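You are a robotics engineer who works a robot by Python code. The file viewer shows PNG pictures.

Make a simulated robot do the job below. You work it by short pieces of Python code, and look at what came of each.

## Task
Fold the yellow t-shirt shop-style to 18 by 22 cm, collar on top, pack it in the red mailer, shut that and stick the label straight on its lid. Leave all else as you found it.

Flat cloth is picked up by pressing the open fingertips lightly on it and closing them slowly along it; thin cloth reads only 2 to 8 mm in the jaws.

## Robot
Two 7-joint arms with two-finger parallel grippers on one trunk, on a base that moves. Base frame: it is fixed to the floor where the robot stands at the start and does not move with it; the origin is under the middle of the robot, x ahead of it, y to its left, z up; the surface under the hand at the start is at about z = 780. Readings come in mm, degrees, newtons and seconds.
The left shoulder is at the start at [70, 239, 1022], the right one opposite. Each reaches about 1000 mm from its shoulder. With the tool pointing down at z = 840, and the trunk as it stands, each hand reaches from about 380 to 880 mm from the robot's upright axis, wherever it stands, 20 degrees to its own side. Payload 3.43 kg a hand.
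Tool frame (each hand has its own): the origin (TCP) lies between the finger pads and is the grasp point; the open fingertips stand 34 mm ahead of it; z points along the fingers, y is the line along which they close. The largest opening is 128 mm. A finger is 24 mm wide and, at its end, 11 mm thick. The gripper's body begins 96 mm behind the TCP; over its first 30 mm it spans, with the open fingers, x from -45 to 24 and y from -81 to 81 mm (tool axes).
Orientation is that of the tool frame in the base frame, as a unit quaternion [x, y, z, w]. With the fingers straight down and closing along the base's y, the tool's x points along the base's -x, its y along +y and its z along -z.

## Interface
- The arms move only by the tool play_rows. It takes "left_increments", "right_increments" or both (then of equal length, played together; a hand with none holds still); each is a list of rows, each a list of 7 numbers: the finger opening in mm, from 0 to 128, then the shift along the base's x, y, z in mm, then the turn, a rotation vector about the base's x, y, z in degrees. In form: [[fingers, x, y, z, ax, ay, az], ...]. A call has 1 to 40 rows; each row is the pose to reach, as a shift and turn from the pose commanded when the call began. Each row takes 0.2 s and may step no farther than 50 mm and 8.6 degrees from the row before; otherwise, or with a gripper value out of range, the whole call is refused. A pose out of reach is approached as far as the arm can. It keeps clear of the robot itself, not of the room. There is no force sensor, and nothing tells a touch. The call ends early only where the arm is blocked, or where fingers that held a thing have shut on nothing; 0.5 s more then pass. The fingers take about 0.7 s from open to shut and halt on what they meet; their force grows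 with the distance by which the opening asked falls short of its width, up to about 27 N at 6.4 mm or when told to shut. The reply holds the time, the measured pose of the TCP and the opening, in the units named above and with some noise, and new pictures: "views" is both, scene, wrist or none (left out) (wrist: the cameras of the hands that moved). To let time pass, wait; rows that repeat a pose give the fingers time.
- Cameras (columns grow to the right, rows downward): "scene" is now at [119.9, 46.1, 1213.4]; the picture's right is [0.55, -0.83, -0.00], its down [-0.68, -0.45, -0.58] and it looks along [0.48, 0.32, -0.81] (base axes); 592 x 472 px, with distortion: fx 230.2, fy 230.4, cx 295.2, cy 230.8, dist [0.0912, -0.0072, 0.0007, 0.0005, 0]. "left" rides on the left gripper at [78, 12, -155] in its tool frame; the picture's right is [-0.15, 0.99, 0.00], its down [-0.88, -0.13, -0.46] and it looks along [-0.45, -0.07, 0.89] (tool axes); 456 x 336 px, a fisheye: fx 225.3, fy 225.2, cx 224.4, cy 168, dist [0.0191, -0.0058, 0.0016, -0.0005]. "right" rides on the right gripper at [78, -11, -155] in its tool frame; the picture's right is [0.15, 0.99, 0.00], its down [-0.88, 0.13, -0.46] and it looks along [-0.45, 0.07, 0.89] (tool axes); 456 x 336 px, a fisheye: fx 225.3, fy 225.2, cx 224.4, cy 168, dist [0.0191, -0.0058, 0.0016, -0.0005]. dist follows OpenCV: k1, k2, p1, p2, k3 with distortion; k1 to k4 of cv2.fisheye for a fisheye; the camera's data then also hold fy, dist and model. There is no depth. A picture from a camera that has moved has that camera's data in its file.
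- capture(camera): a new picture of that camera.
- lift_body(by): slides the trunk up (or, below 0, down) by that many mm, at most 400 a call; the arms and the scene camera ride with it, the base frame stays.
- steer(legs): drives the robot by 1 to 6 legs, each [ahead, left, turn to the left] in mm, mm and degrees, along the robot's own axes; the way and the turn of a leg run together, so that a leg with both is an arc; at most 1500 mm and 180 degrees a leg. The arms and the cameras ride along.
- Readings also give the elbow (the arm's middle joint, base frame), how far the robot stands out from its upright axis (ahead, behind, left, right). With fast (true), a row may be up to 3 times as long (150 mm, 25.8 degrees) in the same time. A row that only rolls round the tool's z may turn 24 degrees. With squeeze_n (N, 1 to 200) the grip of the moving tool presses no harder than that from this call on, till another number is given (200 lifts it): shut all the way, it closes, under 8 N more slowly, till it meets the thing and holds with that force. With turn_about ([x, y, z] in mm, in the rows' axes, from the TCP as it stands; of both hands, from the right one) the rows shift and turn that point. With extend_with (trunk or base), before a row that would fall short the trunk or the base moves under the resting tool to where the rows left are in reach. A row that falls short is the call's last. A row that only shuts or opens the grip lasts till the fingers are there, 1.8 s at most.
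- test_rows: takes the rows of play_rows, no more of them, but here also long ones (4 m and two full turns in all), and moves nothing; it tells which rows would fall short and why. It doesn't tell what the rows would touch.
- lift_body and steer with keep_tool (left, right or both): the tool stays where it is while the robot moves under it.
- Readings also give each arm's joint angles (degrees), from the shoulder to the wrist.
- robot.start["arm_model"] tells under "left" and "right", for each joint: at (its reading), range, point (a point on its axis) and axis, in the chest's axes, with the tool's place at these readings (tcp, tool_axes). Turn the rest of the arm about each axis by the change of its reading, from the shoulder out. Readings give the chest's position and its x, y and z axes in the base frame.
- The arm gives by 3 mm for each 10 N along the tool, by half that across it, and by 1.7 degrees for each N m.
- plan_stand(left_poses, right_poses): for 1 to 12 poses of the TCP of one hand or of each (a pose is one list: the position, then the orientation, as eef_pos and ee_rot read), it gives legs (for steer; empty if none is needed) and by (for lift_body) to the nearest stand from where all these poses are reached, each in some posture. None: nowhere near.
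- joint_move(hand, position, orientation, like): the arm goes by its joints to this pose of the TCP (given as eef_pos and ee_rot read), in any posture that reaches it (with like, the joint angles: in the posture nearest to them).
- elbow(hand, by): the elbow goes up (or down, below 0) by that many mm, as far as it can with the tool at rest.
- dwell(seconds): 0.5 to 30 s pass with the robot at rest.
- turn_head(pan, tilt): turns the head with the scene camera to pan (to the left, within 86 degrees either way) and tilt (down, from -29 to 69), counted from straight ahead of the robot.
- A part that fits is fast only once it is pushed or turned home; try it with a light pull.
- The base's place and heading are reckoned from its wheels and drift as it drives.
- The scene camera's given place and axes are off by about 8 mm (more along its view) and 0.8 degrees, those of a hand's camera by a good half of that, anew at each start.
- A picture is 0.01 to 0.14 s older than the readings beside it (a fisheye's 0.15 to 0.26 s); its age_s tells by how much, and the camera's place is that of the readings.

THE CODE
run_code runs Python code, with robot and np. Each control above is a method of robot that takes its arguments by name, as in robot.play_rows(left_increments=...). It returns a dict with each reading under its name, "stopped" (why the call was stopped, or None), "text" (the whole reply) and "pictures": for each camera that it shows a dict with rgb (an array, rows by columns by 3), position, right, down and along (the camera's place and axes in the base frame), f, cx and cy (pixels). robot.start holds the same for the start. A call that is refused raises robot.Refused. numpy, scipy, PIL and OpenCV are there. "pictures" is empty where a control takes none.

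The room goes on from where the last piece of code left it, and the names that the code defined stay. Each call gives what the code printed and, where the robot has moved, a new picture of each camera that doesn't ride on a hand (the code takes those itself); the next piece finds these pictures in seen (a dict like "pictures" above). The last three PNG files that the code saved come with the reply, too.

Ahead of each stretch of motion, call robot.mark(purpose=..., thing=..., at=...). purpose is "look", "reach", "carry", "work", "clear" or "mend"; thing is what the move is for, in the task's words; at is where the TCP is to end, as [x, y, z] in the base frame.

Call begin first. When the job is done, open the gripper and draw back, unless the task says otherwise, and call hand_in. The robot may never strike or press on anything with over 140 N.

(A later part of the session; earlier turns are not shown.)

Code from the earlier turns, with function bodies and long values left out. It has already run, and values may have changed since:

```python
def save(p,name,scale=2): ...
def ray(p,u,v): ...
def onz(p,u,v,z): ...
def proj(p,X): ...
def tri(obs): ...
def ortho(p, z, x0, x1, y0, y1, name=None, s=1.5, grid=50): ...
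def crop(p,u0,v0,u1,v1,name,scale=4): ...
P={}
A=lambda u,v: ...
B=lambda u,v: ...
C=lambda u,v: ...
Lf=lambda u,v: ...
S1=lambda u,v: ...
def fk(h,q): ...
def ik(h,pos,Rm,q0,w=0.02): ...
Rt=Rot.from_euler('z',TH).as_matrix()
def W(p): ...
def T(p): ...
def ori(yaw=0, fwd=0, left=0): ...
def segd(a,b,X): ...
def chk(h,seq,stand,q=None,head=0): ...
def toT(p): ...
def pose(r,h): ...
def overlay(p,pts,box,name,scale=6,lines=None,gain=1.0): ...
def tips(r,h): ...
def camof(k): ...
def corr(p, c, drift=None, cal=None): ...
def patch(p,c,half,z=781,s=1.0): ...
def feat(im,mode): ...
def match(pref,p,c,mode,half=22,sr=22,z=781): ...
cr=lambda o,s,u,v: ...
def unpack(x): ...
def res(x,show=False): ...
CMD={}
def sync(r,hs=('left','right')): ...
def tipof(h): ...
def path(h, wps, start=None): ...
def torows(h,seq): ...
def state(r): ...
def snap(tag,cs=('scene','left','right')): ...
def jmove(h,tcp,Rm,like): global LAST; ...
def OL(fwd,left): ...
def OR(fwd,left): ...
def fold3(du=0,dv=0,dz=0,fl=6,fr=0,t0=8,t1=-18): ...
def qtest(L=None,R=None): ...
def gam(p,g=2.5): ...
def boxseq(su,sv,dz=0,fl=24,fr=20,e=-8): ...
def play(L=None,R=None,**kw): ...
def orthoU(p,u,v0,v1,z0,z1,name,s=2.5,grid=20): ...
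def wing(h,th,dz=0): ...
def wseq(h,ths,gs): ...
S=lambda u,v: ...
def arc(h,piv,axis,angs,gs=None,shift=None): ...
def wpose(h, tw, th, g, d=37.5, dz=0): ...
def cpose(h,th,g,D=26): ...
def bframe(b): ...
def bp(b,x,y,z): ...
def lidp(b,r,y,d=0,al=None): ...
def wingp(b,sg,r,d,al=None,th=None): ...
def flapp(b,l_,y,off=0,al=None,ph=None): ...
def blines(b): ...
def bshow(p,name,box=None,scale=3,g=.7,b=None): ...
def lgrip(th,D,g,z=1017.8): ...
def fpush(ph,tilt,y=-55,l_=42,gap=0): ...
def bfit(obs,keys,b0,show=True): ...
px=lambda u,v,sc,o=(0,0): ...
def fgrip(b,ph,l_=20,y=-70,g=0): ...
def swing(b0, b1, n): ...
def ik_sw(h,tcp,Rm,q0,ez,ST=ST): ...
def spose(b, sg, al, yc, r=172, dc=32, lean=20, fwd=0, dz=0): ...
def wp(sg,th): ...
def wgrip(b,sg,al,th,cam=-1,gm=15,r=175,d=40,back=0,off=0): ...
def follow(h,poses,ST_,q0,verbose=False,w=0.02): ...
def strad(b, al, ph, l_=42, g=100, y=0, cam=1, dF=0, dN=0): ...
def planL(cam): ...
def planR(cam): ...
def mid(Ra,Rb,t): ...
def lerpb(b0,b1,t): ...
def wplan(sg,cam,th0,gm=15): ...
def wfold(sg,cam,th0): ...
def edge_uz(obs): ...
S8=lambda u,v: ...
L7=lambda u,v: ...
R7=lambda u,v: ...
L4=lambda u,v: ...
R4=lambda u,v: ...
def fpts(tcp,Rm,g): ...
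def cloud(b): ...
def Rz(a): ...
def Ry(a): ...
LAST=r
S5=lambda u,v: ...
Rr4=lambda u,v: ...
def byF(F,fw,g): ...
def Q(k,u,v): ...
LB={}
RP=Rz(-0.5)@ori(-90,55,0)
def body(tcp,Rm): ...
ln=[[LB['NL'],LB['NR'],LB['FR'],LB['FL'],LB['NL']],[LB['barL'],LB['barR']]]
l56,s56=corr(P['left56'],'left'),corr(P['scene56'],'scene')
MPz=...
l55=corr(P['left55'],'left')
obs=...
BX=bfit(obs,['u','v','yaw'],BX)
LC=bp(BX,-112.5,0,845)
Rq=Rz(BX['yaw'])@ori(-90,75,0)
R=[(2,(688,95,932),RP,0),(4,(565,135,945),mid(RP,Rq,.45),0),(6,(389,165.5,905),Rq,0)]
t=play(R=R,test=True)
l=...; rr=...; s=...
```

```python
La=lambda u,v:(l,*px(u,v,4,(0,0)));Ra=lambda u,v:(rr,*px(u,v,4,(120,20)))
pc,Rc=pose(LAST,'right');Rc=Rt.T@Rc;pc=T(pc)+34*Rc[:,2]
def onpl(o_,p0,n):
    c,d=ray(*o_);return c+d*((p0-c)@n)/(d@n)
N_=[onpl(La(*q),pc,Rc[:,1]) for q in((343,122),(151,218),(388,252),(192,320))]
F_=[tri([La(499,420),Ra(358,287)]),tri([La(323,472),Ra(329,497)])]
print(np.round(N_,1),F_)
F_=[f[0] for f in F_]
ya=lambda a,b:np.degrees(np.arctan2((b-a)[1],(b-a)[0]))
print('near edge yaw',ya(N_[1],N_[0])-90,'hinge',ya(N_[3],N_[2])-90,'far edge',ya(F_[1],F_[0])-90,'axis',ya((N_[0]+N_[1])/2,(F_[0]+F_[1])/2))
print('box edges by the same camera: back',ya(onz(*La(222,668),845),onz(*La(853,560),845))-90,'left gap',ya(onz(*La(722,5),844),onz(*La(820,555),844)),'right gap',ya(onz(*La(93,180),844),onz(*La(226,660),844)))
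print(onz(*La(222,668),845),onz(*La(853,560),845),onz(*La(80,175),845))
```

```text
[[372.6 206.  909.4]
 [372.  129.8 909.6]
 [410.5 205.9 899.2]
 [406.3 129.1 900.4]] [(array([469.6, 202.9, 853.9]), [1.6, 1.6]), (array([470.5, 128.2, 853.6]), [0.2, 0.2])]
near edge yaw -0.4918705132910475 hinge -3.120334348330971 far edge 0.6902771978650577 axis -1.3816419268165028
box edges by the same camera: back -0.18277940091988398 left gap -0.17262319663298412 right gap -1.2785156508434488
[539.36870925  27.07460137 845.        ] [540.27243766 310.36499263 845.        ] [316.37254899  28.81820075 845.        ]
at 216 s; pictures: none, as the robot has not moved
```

```python
Rq=Rz(0.3)@Rq
R=[(2,(403,165.8,902),Rq,0),(1,(402.5,165.8,895),Rq,0),(1,(395.5,165.8,884),Rq,0),(1,(390.6,165.8,872),Rq,0),(2,(388.3,165.8,861),Rq,0)]
L=[(5,(478,205,915),ori(0,0,0),28),(3,(466,166,868),ori(0,0,0),34)]
t=play(L=L,R=R,test=True)
if 'every row' in t['text']:
    robot.mark(purpose='carry',thing='label',at=W(np.array(R[-1][1])-34*Rq[:,2]).round().tolist())
    r=play(L=L,R=R)
    s,l,rr=snap('60')
    crop(gam(l,.9),80,0,380,260,'b.png',4);crop(gam(rr,.8),120,20,360,230,'c.png',4)
    ortho(l,845,350,520,100,230,'a.png',6,10)
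```

```text
left max step 33.0 mm 0.0 deg 8 rows
right max step 13.0 mm 0.2 deg 8 rows
every row is in reach
l tip [466.3 166.2 868. ] err [0.3 0.2 0. ] rot [-0.  -0.1  0. ] w 35.0 q [120, 17, -118, 84, 121, -76, 56] elb [ 252.  422. 1205.]
r tip [388.2 165.6 860.8] err [-0.1 -0.2 -0.2] rot [ 0.  -0.  -0.3] w 0.0 q [118, -14, -125, 127, -136, 105, 61] elb [ 254.  -17. 1186.]
t 218.6 stopped None chest [-182.   85. 1011.]
at 219 s; pictures: scene, b.png, c.png, a.png
```

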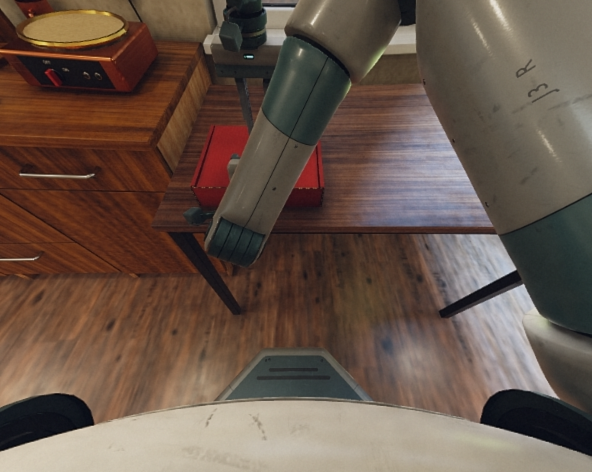

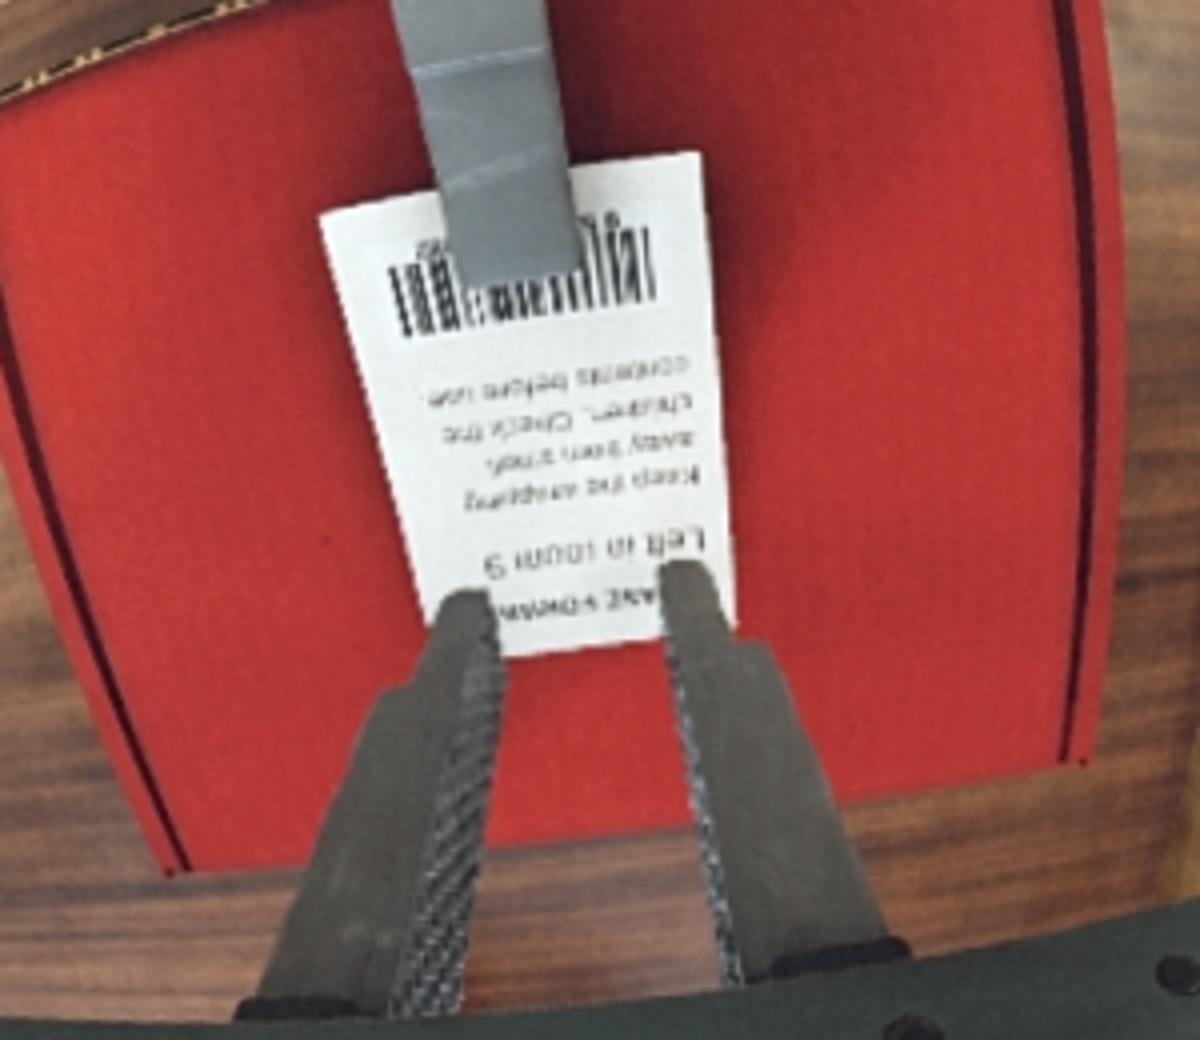

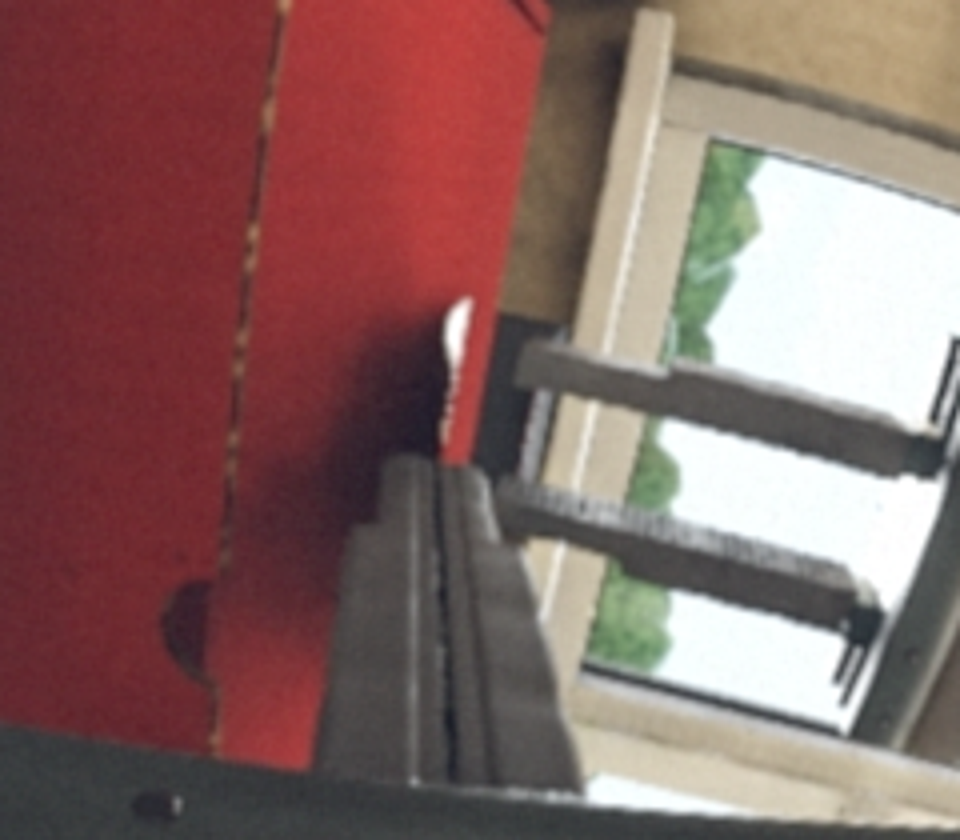

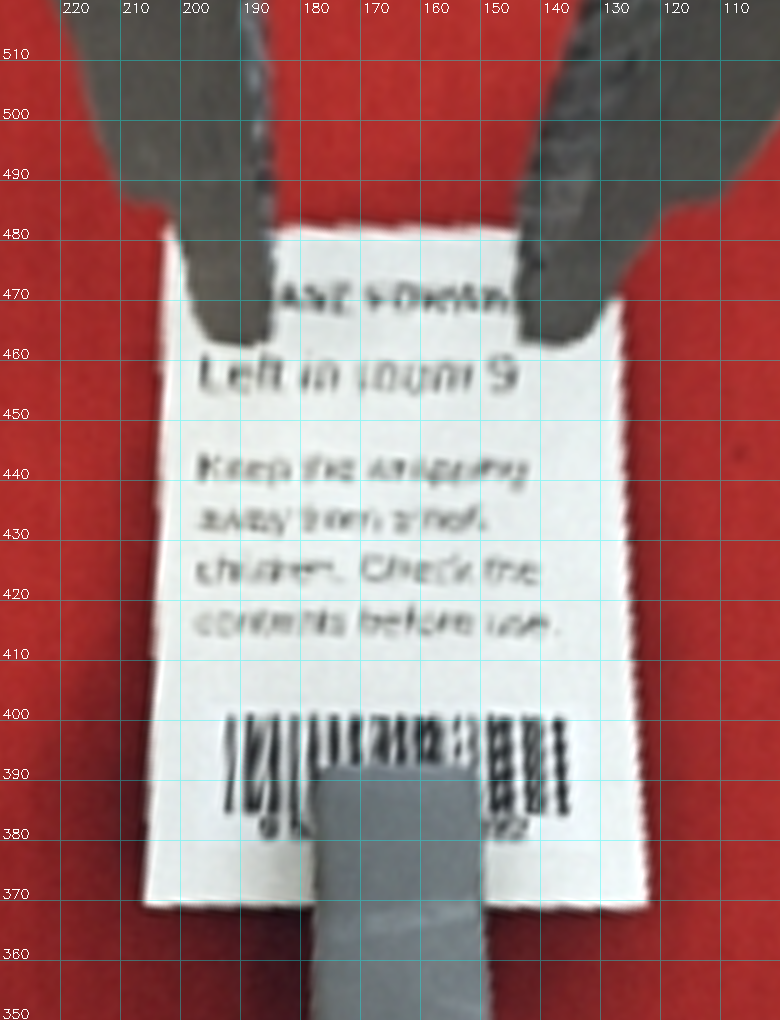

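```python
L=[(2,(465,164.5,848),None,34),(2,(465,164.5,841.5),None,34)]
robot.mark(purpose='work',thing='label',at=W((465,164.5,875.5)).round().tolist())
r=play(L=L)
ez=T(pose(r,'left')[0])[2]-CMD['left'][0][2];print('press',ez)
s,l,rr=snap('61')
crop(gam(l,.9),80,0,380,260,'b.png',3);crop(gam(rr,.8),120,20,360,230,'c.png',4)
if ez>0.8 and not r['stopped']:
    t0=tipof('right')
    R=[(1,t0+[0,0,3],None,14),(1,None,None,14),(3,t0+[0,0,3]-36*Rq[:,2],None,14),(3,(335,110,905),Rz(8)@ori(-90,66,0),30)]
    t=play(R=R,test=True)
    if 'every row' in t['text']:
        robot.mark(purpose='clear',thing='label',at=W(np.array(R[-1][1])-34*R[-1][2][:,2]).round().tolist())
        r=play(R=R)
        s,l,rr=snap('62')
        crop(gam(l,.9),80,0,380,260,'a.png',3);crop(gam(rr,.8),120,20,360,230,'b.png',4);ortho(l,844,350,520,100,230,'c.png',6,10)
```

```text
l tip [465.6 164.4 845.4] err [ 0.6 -0.1  3.9] rot [-0.  -0.2  0. ] w 35.0 q [118, 16, -120, 85, 120, -73, 57] elb [ 257.  421. 1198.]
r tip [388.6 165.5 860.9] err [ 0.3 -0.3 -0.1] rot [ 0.  -0.  -0.3] w 0.0 q [118, -14, -125, 127, -136, 104, 61] elb [ 255.  -18. 1186.]
t 219.7 stopped None chest [-183.   85. 1012.]
press 3.900000000000091
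right max step 32.2 mm 4.0 deg 8 rows
right hand would fall short: row 8 (row 8: joint 4 at its end (1 is at the shoulder); short by 6.0 mm and 1.0 degrees; the last pose is in reach with the trunk moved by -50.0 mm; with extend_with the robot looks for a place from which the rows are in reach)
at 220 s; pictures: scene, b.png, c.png
```

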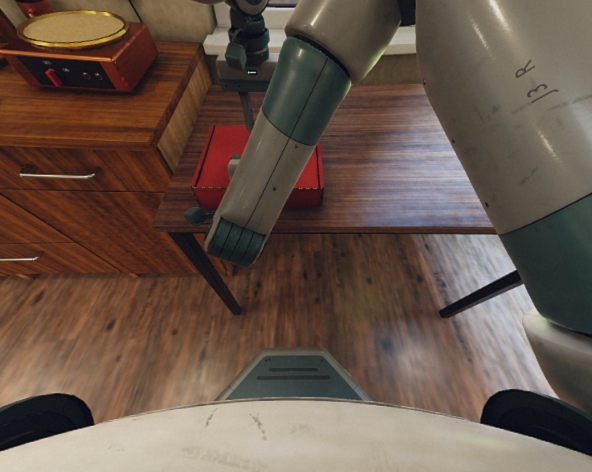

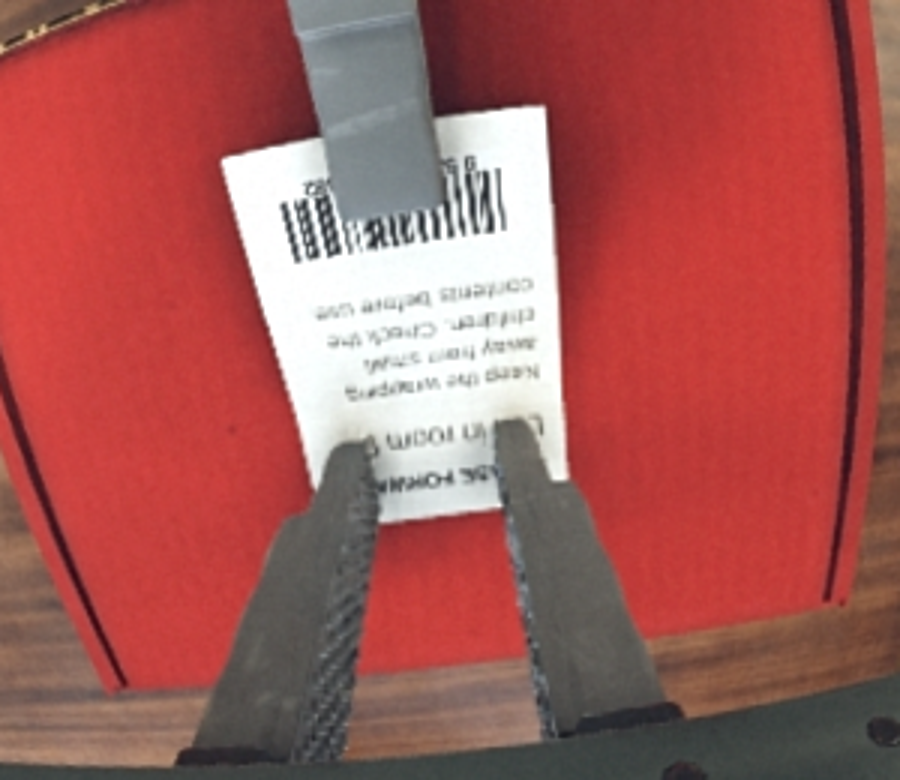

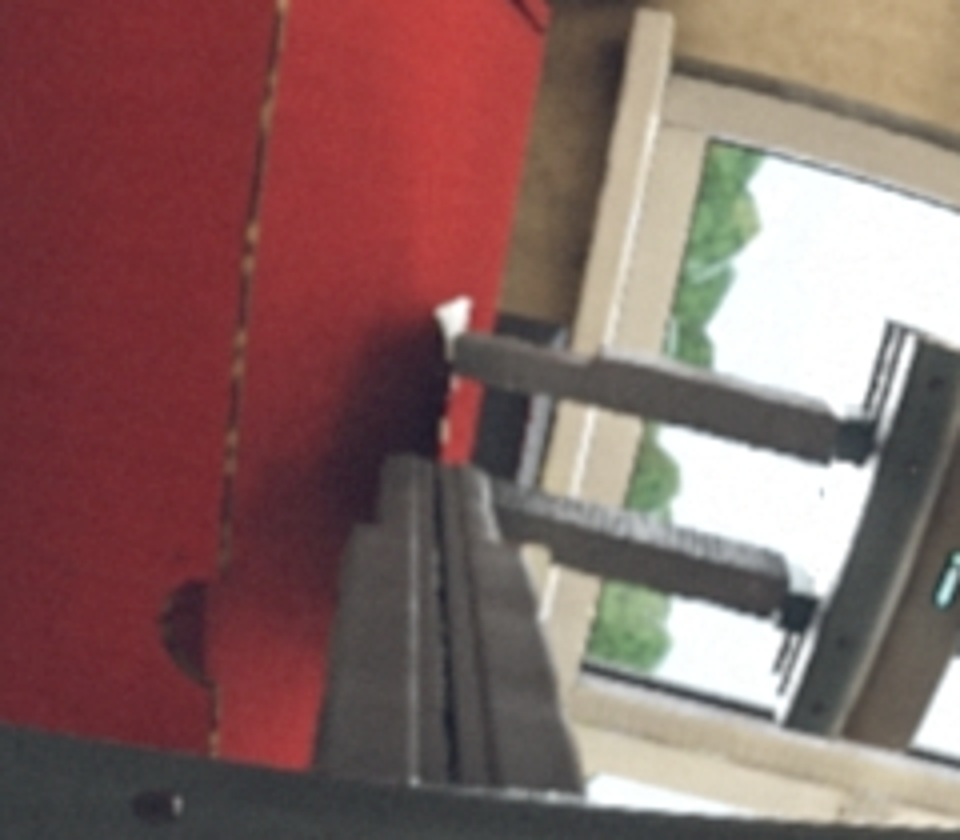

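```python
t0=tipof('right')
R=[(1,t0+[0,0,3],None,14),(1,None,None,14),(3,t0+[0,0,3]-35*Rq[:,2],None,14),(3,(358,120,905),ori(-90,60,0),30),(6,(385,-90,960),ori(-90,25,0),90)]
t=play(R=R,test=True)
if 'every row' in t['text']:
    robot.mark(purpose='clear',thing='label',at=W(np.array(R[-1][1])-34*R[-1][2][:,2]).round().tolist())
    r=play(R=R)
    s,l,rr=snap('62')
    crop(gam(l,.9),80,0,380,260,'a.png',3);save(rr,'b.png');ortho(l,845,350,520,100,230,'c.png',6,10)
```

```text
right max step 48.2 mm 5.8 deg 14 rows
every row is in reach
l tip [465.6 163.4 845.4] err [ 0.6 -1.1  3.9] rot [ 0.1 -0.2  0. ] w 34.4 q [118, 16, -120, 85, 120, -73, 57] elb [ 257.  421. 1197.]
r tip [385.1 -89.6 960. ] err [ 0.1  0.4 -0. ] rot [0.2 0.1 0.1] w 89.9 q [132, 41, -109, 122, -83, 77, -11] elb [ 153. -408. 1233.]
t 223.8 stopped None chest [-183.   84. 1011.]
at 224 s; pictures: scene, a.png, b.png, c.png
```

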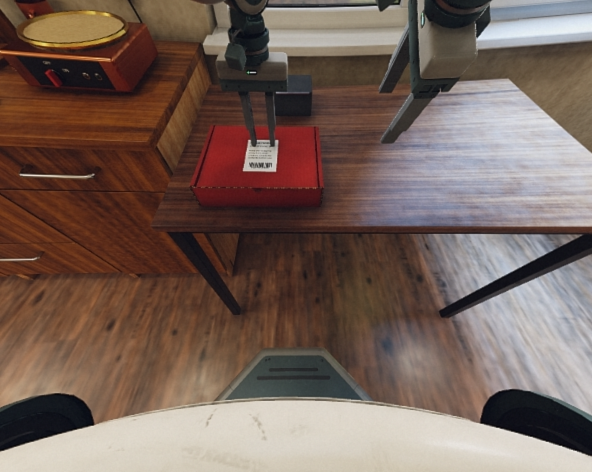

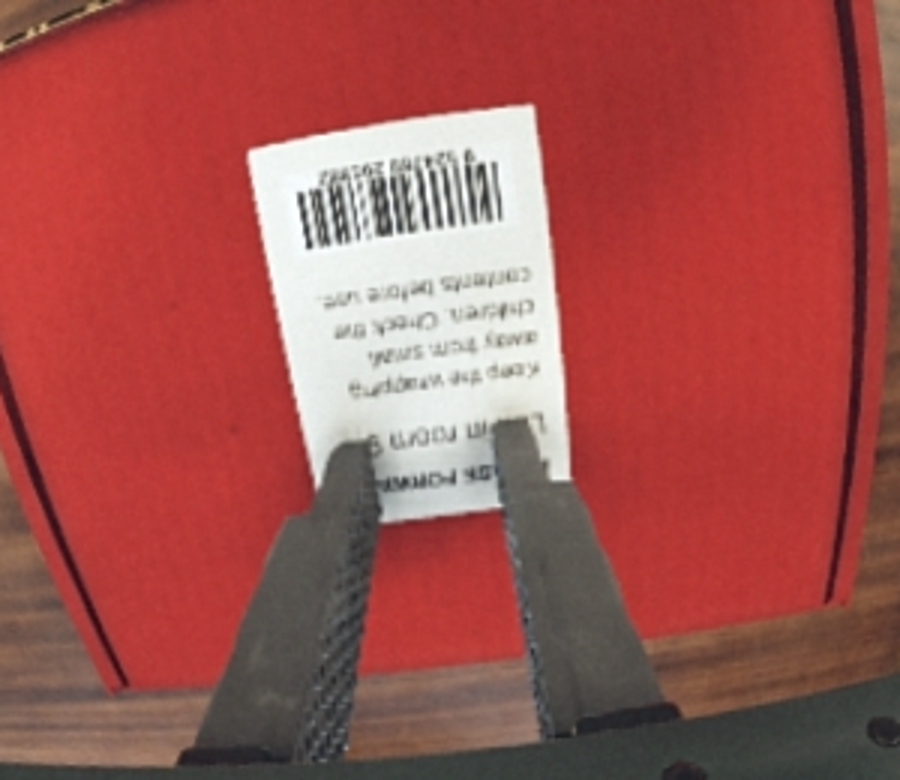

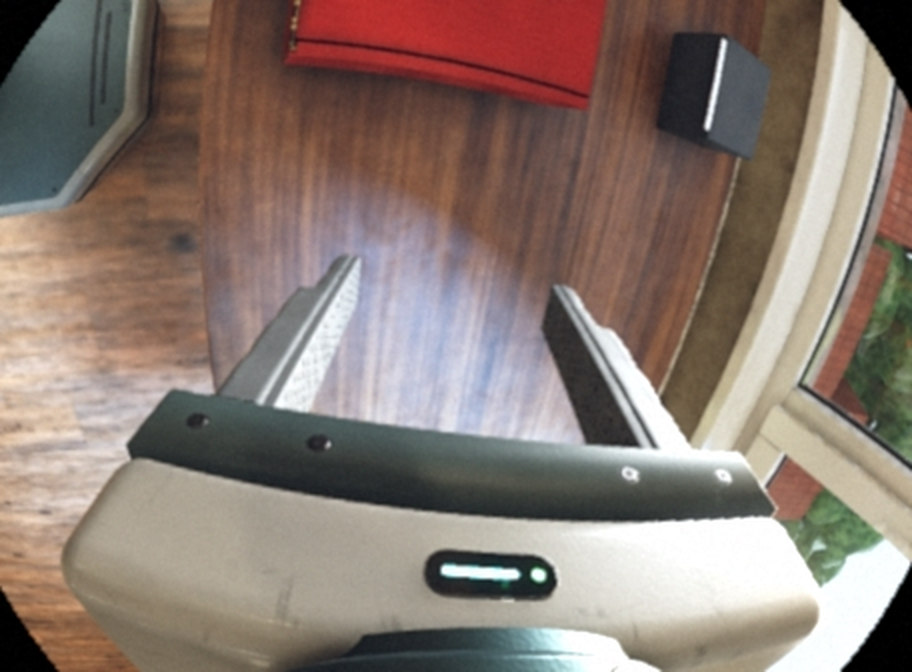

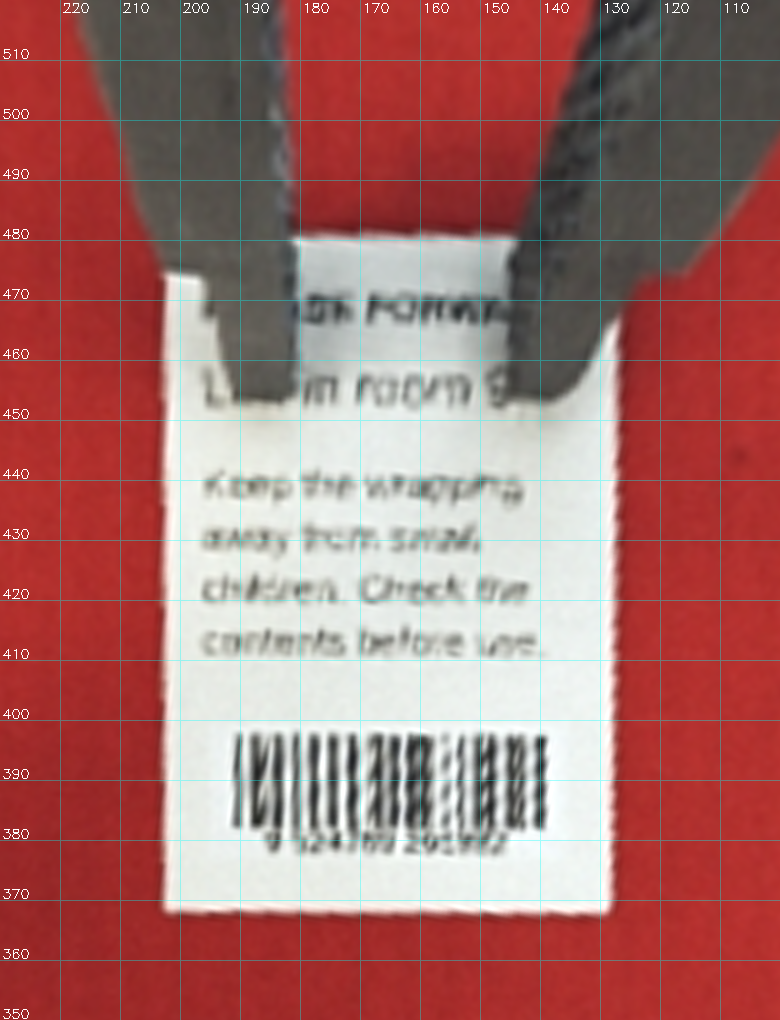

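```python
robot.mark(purpose='work',thing='label',at=W((424.5,165,875.5)).round().tolist())
r=play(L=[(1,(463,165,854),None,34),(2,(426,165,854),None,34),(2,(424.5,165,841.3),None,34)])
robot.mark(purpose='work',thing='label',at=W((387,165,874.5)).round().tolist())
r=play(L=[(1,(423,165,853),None,34),(2,(388,165,853),None,34),(2,(386.5,165,840.3),None,34)])
s,l,rr=snap('63')
crop(gam(l,.9),60,40,400,280,'a.png',3);crop(gam(s,.6),175,115,345,215,'b.png',7)
```

```text
l tip [425.5 164.  844.6] err [ 1.  -1.   3.3] rot [ 0.1 -0.4 -0.1] w 35.0 q [121, 18, -120, 94, 119, -71, 62] elb [ 244.  436. 1212.]
r tip [385.  -89.5 960.2] err [0.  0.5 0.2] rot [0.2 0.1 0.1] w 89.9 q [132, 41, -109, 122, -84, 77, -10] elb [ 153. -408. 1233.]
t 225.3 stopped None chest [-183.   84. 1011.]
l tip [386.7 163.7 843.8] err [ 0.2 -1.3  3.5] rot [ 0.1 -0.2 -0.1] w 35.0 q [123, 20, -120, 102, 118, -68, 68] elb [ 234.  448. 1225.]
r tip [385.  -89.5 960. ] err [ 0.   0.5 -0. ] rot [0.2 0.1 0.1] w 89.9 q [132, 41, -109, 122, -84, 77, -10] elb [ 154. -408. 1233.]
t 226.7 stopped None chest [-183.   84. 1012.]
at 227 s; pictures: scene, a.png, b.png
```

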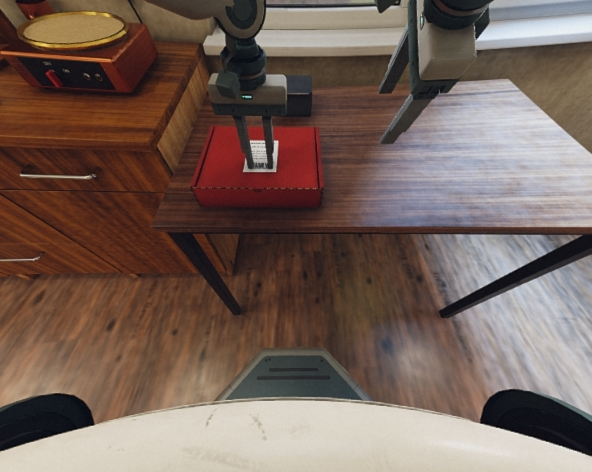

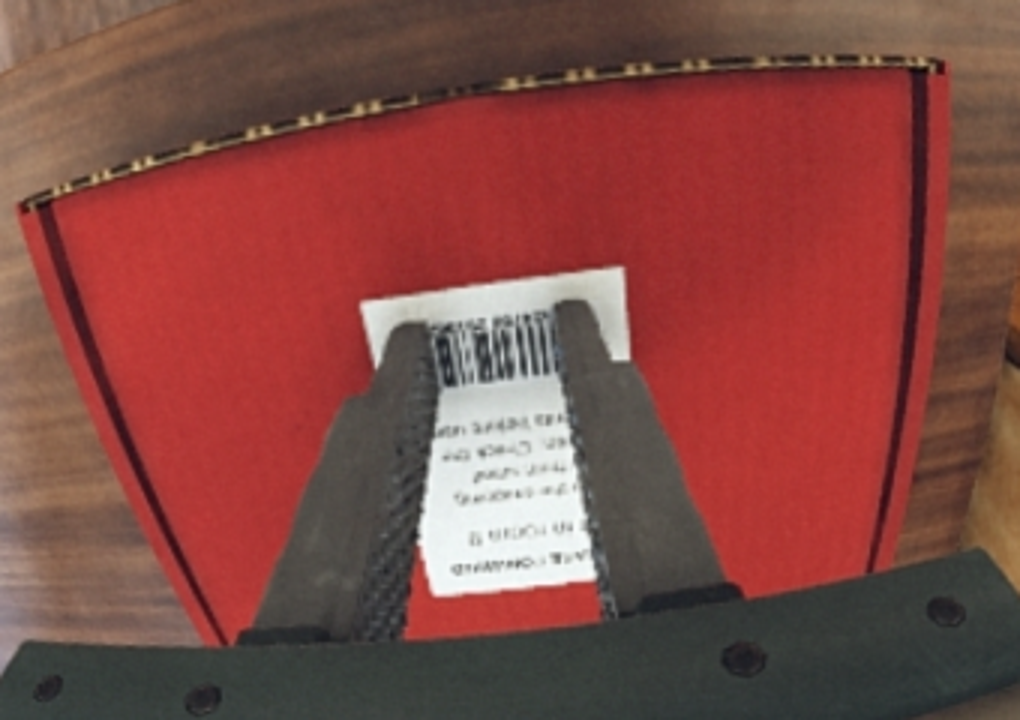

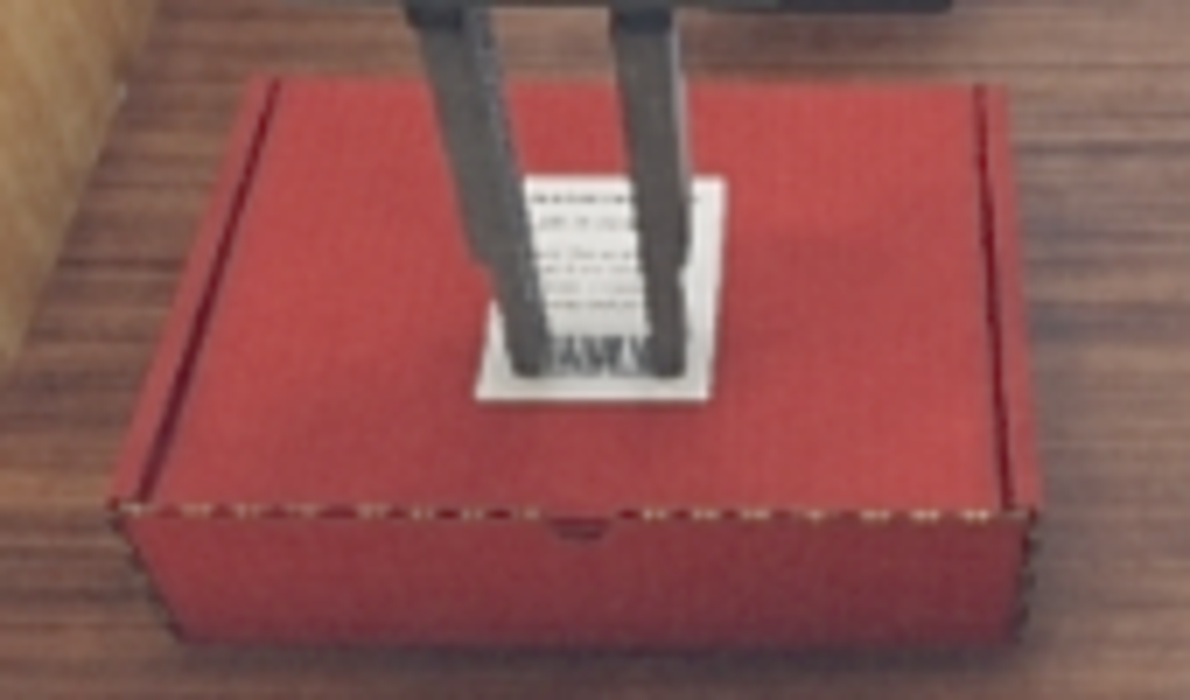

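```python
L=[(2,(388,166,880),None,36),(5,(450,265,1000),ori(0,8,0),100)]
t=play(L=L,test=True)
if 'every row' in t['text']:
    robot.mark(purpose='clear',thing='label',at=W(np.array(L[-1][1])-34*L[-1][2][:,2]).round().tolist())
    r=play(L=L)
s,l,rr=snap('64')
crop(gam(s,.7),170,60,350,225,'a.png',6);save(l,'b.png');ortho(l,844.5,290,560,0,330,'c.png',3,20)
```

```text
left max step 45.1 mm 1.6 deg 7 rows
every row is in reach
l tip [ 450.4  264.3 1000. ] err [ 0.4 -0.7  0. ] rot [ 0.2  0.1 -0. ] w 100.1 q [133, 29, -118, 90, 120, -82, 51] elb [ 174.  507. 1268.]
r tip [385.5 -89.1 959.7] err [ 0.5  0.9 -0.3] rot [0.2 0.3 0.1] w 89.9 q [132, 41, -109, 122, -84, 77, -10] elb [ 154. -408. 1233.]
t 229.2 stopped None chest [-182.   84. 1011.]
at 229 s; pictures: scene, a.png, b.png, c.png
```

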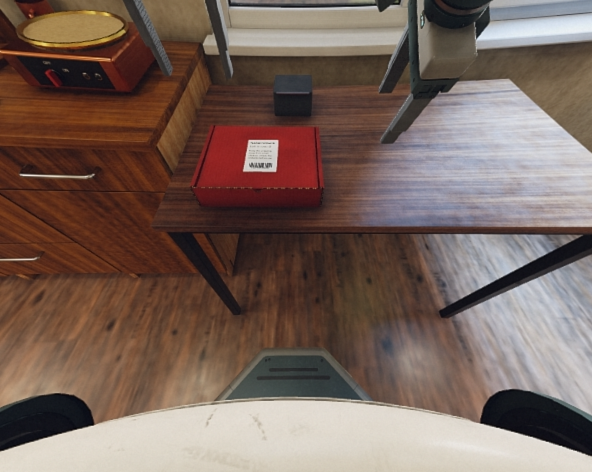

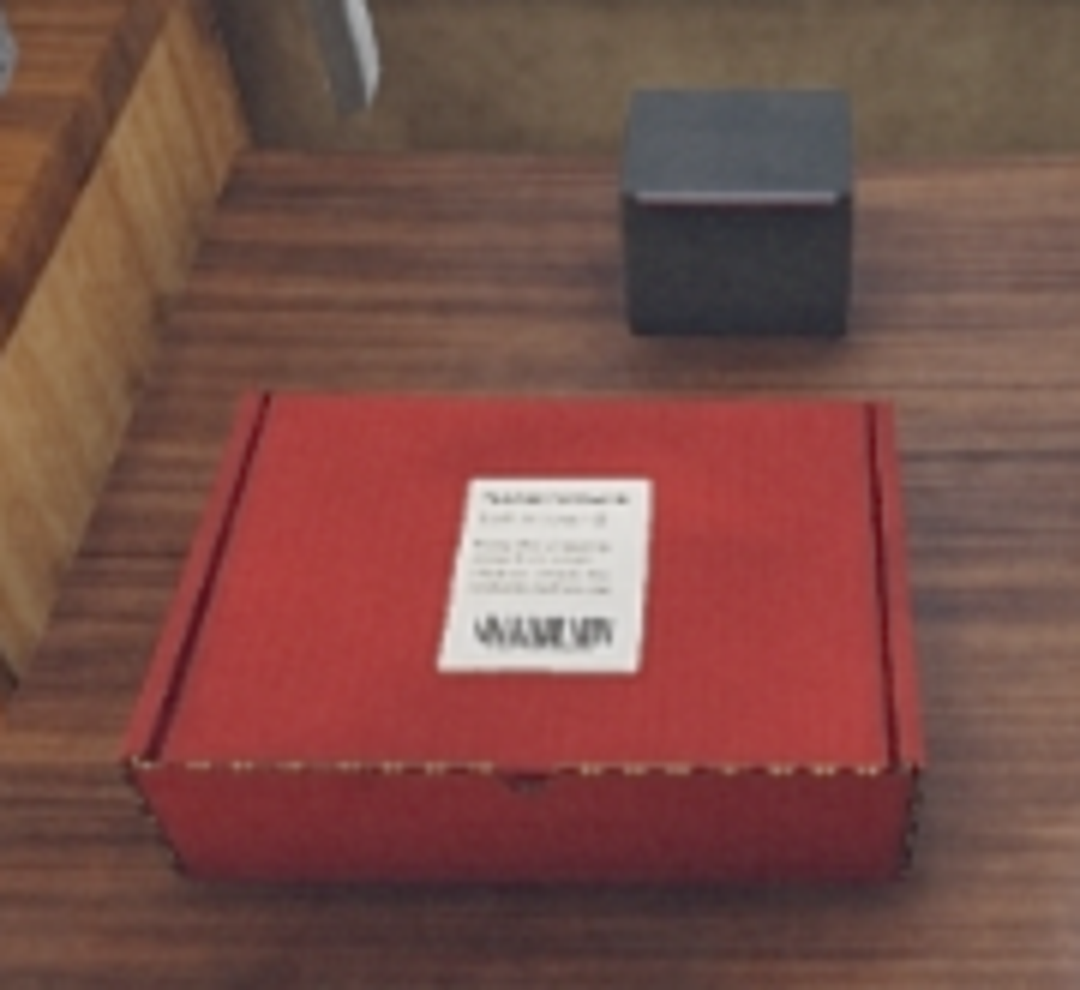

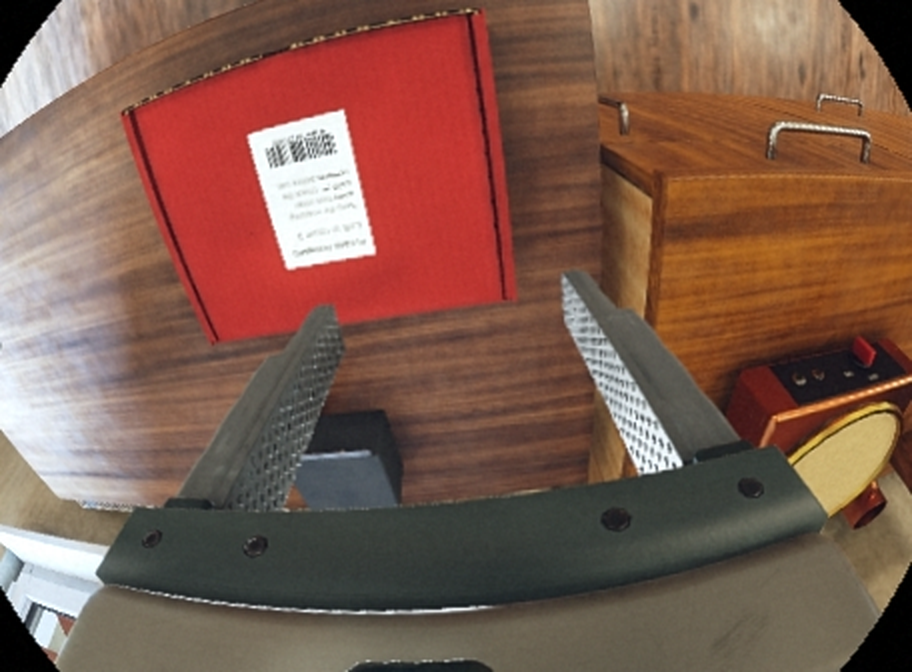

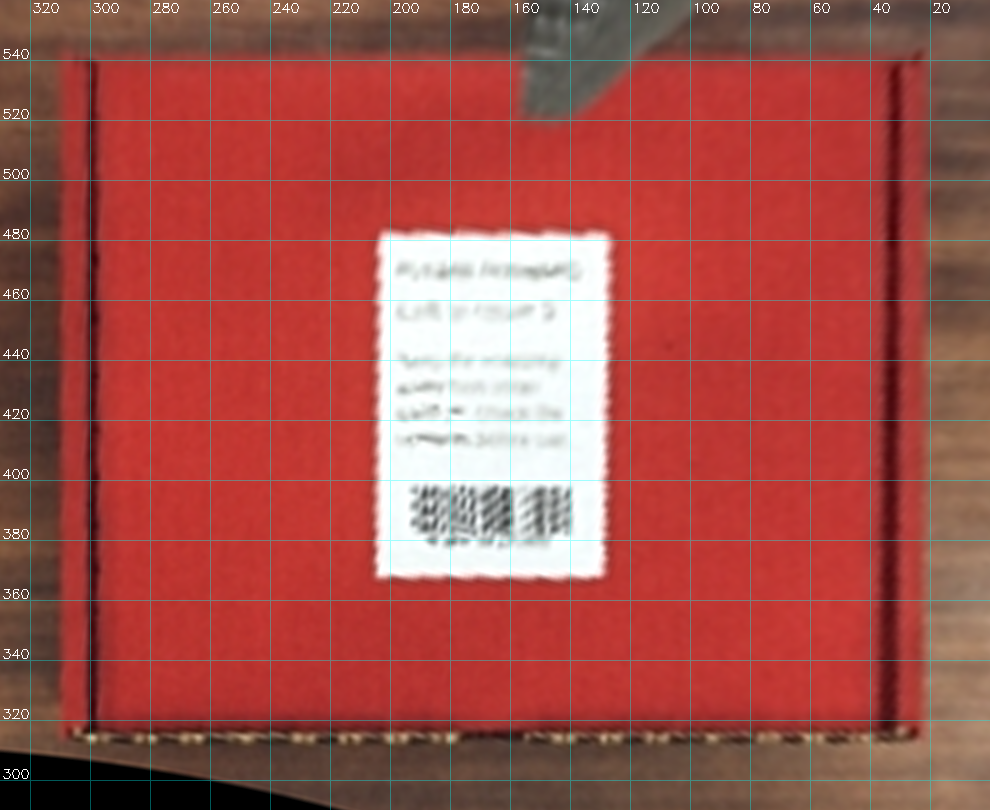

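```python
S6=lambda u,v:(s,*px(u,v,6,(170,60)));L2=lambda u,v:(l,*px(u,v,2,(0,0)))
C_=[tri([S6(*a),L2(*b_)])[0] for a,b_ in(((438,671),(344,110)),((639,673),(248,134)),((653,480),(287,270)),((470,478),(375,254)))]
print(np.round(C_,1))
K_=[tri([S6(*a),L2(*b_)])[0] for a,b_ in(((124,760),(483,9)),((925,769),(123,111)),((893,402),(210,345)),((246,392),(515,299)))]
print(np.round(K_,1))
print('label',ya((C_[0]+C_[1])/2,(C_[2]+C_[3])/2),'mailer',ya((K_[0]+K_[1])/2,(K_[2]+K_[3])/2),'centres',np.mean(C_,0).round(1),np.mean(K_,0).round(1))
print('dispenser foot',onz(*S6(630,335),781).round(0),onz(*S6(846,336),781).round(0),'before',LB['botL'].round(0),LB['botR'].round(0))
```

```text
[[368.4 203.7 837.9]
 [367.9 126.6 837.9]
 [483.1 125.8 842.3]
 [482.  203.1 843.5]]
[[314.2 308.8 841.5]
 [313.9  20.4 839.4]
 [542.8  19.3 841.7]
 [540.8 308.8 843.2]]
label -0.3505816881558637 mailer -0.1383649504852587 centres [425.4 164.8 840.4] [427.9 164.3 841.4]
dispenser foot [702. 152. 781.] [701.  33. 781.] before [705. 152. 780.] [703.  34. 782.]
at 229 s; pictures: none, as the robot has not moved
```

Request:
hand_in()

```text
Handed in.
```

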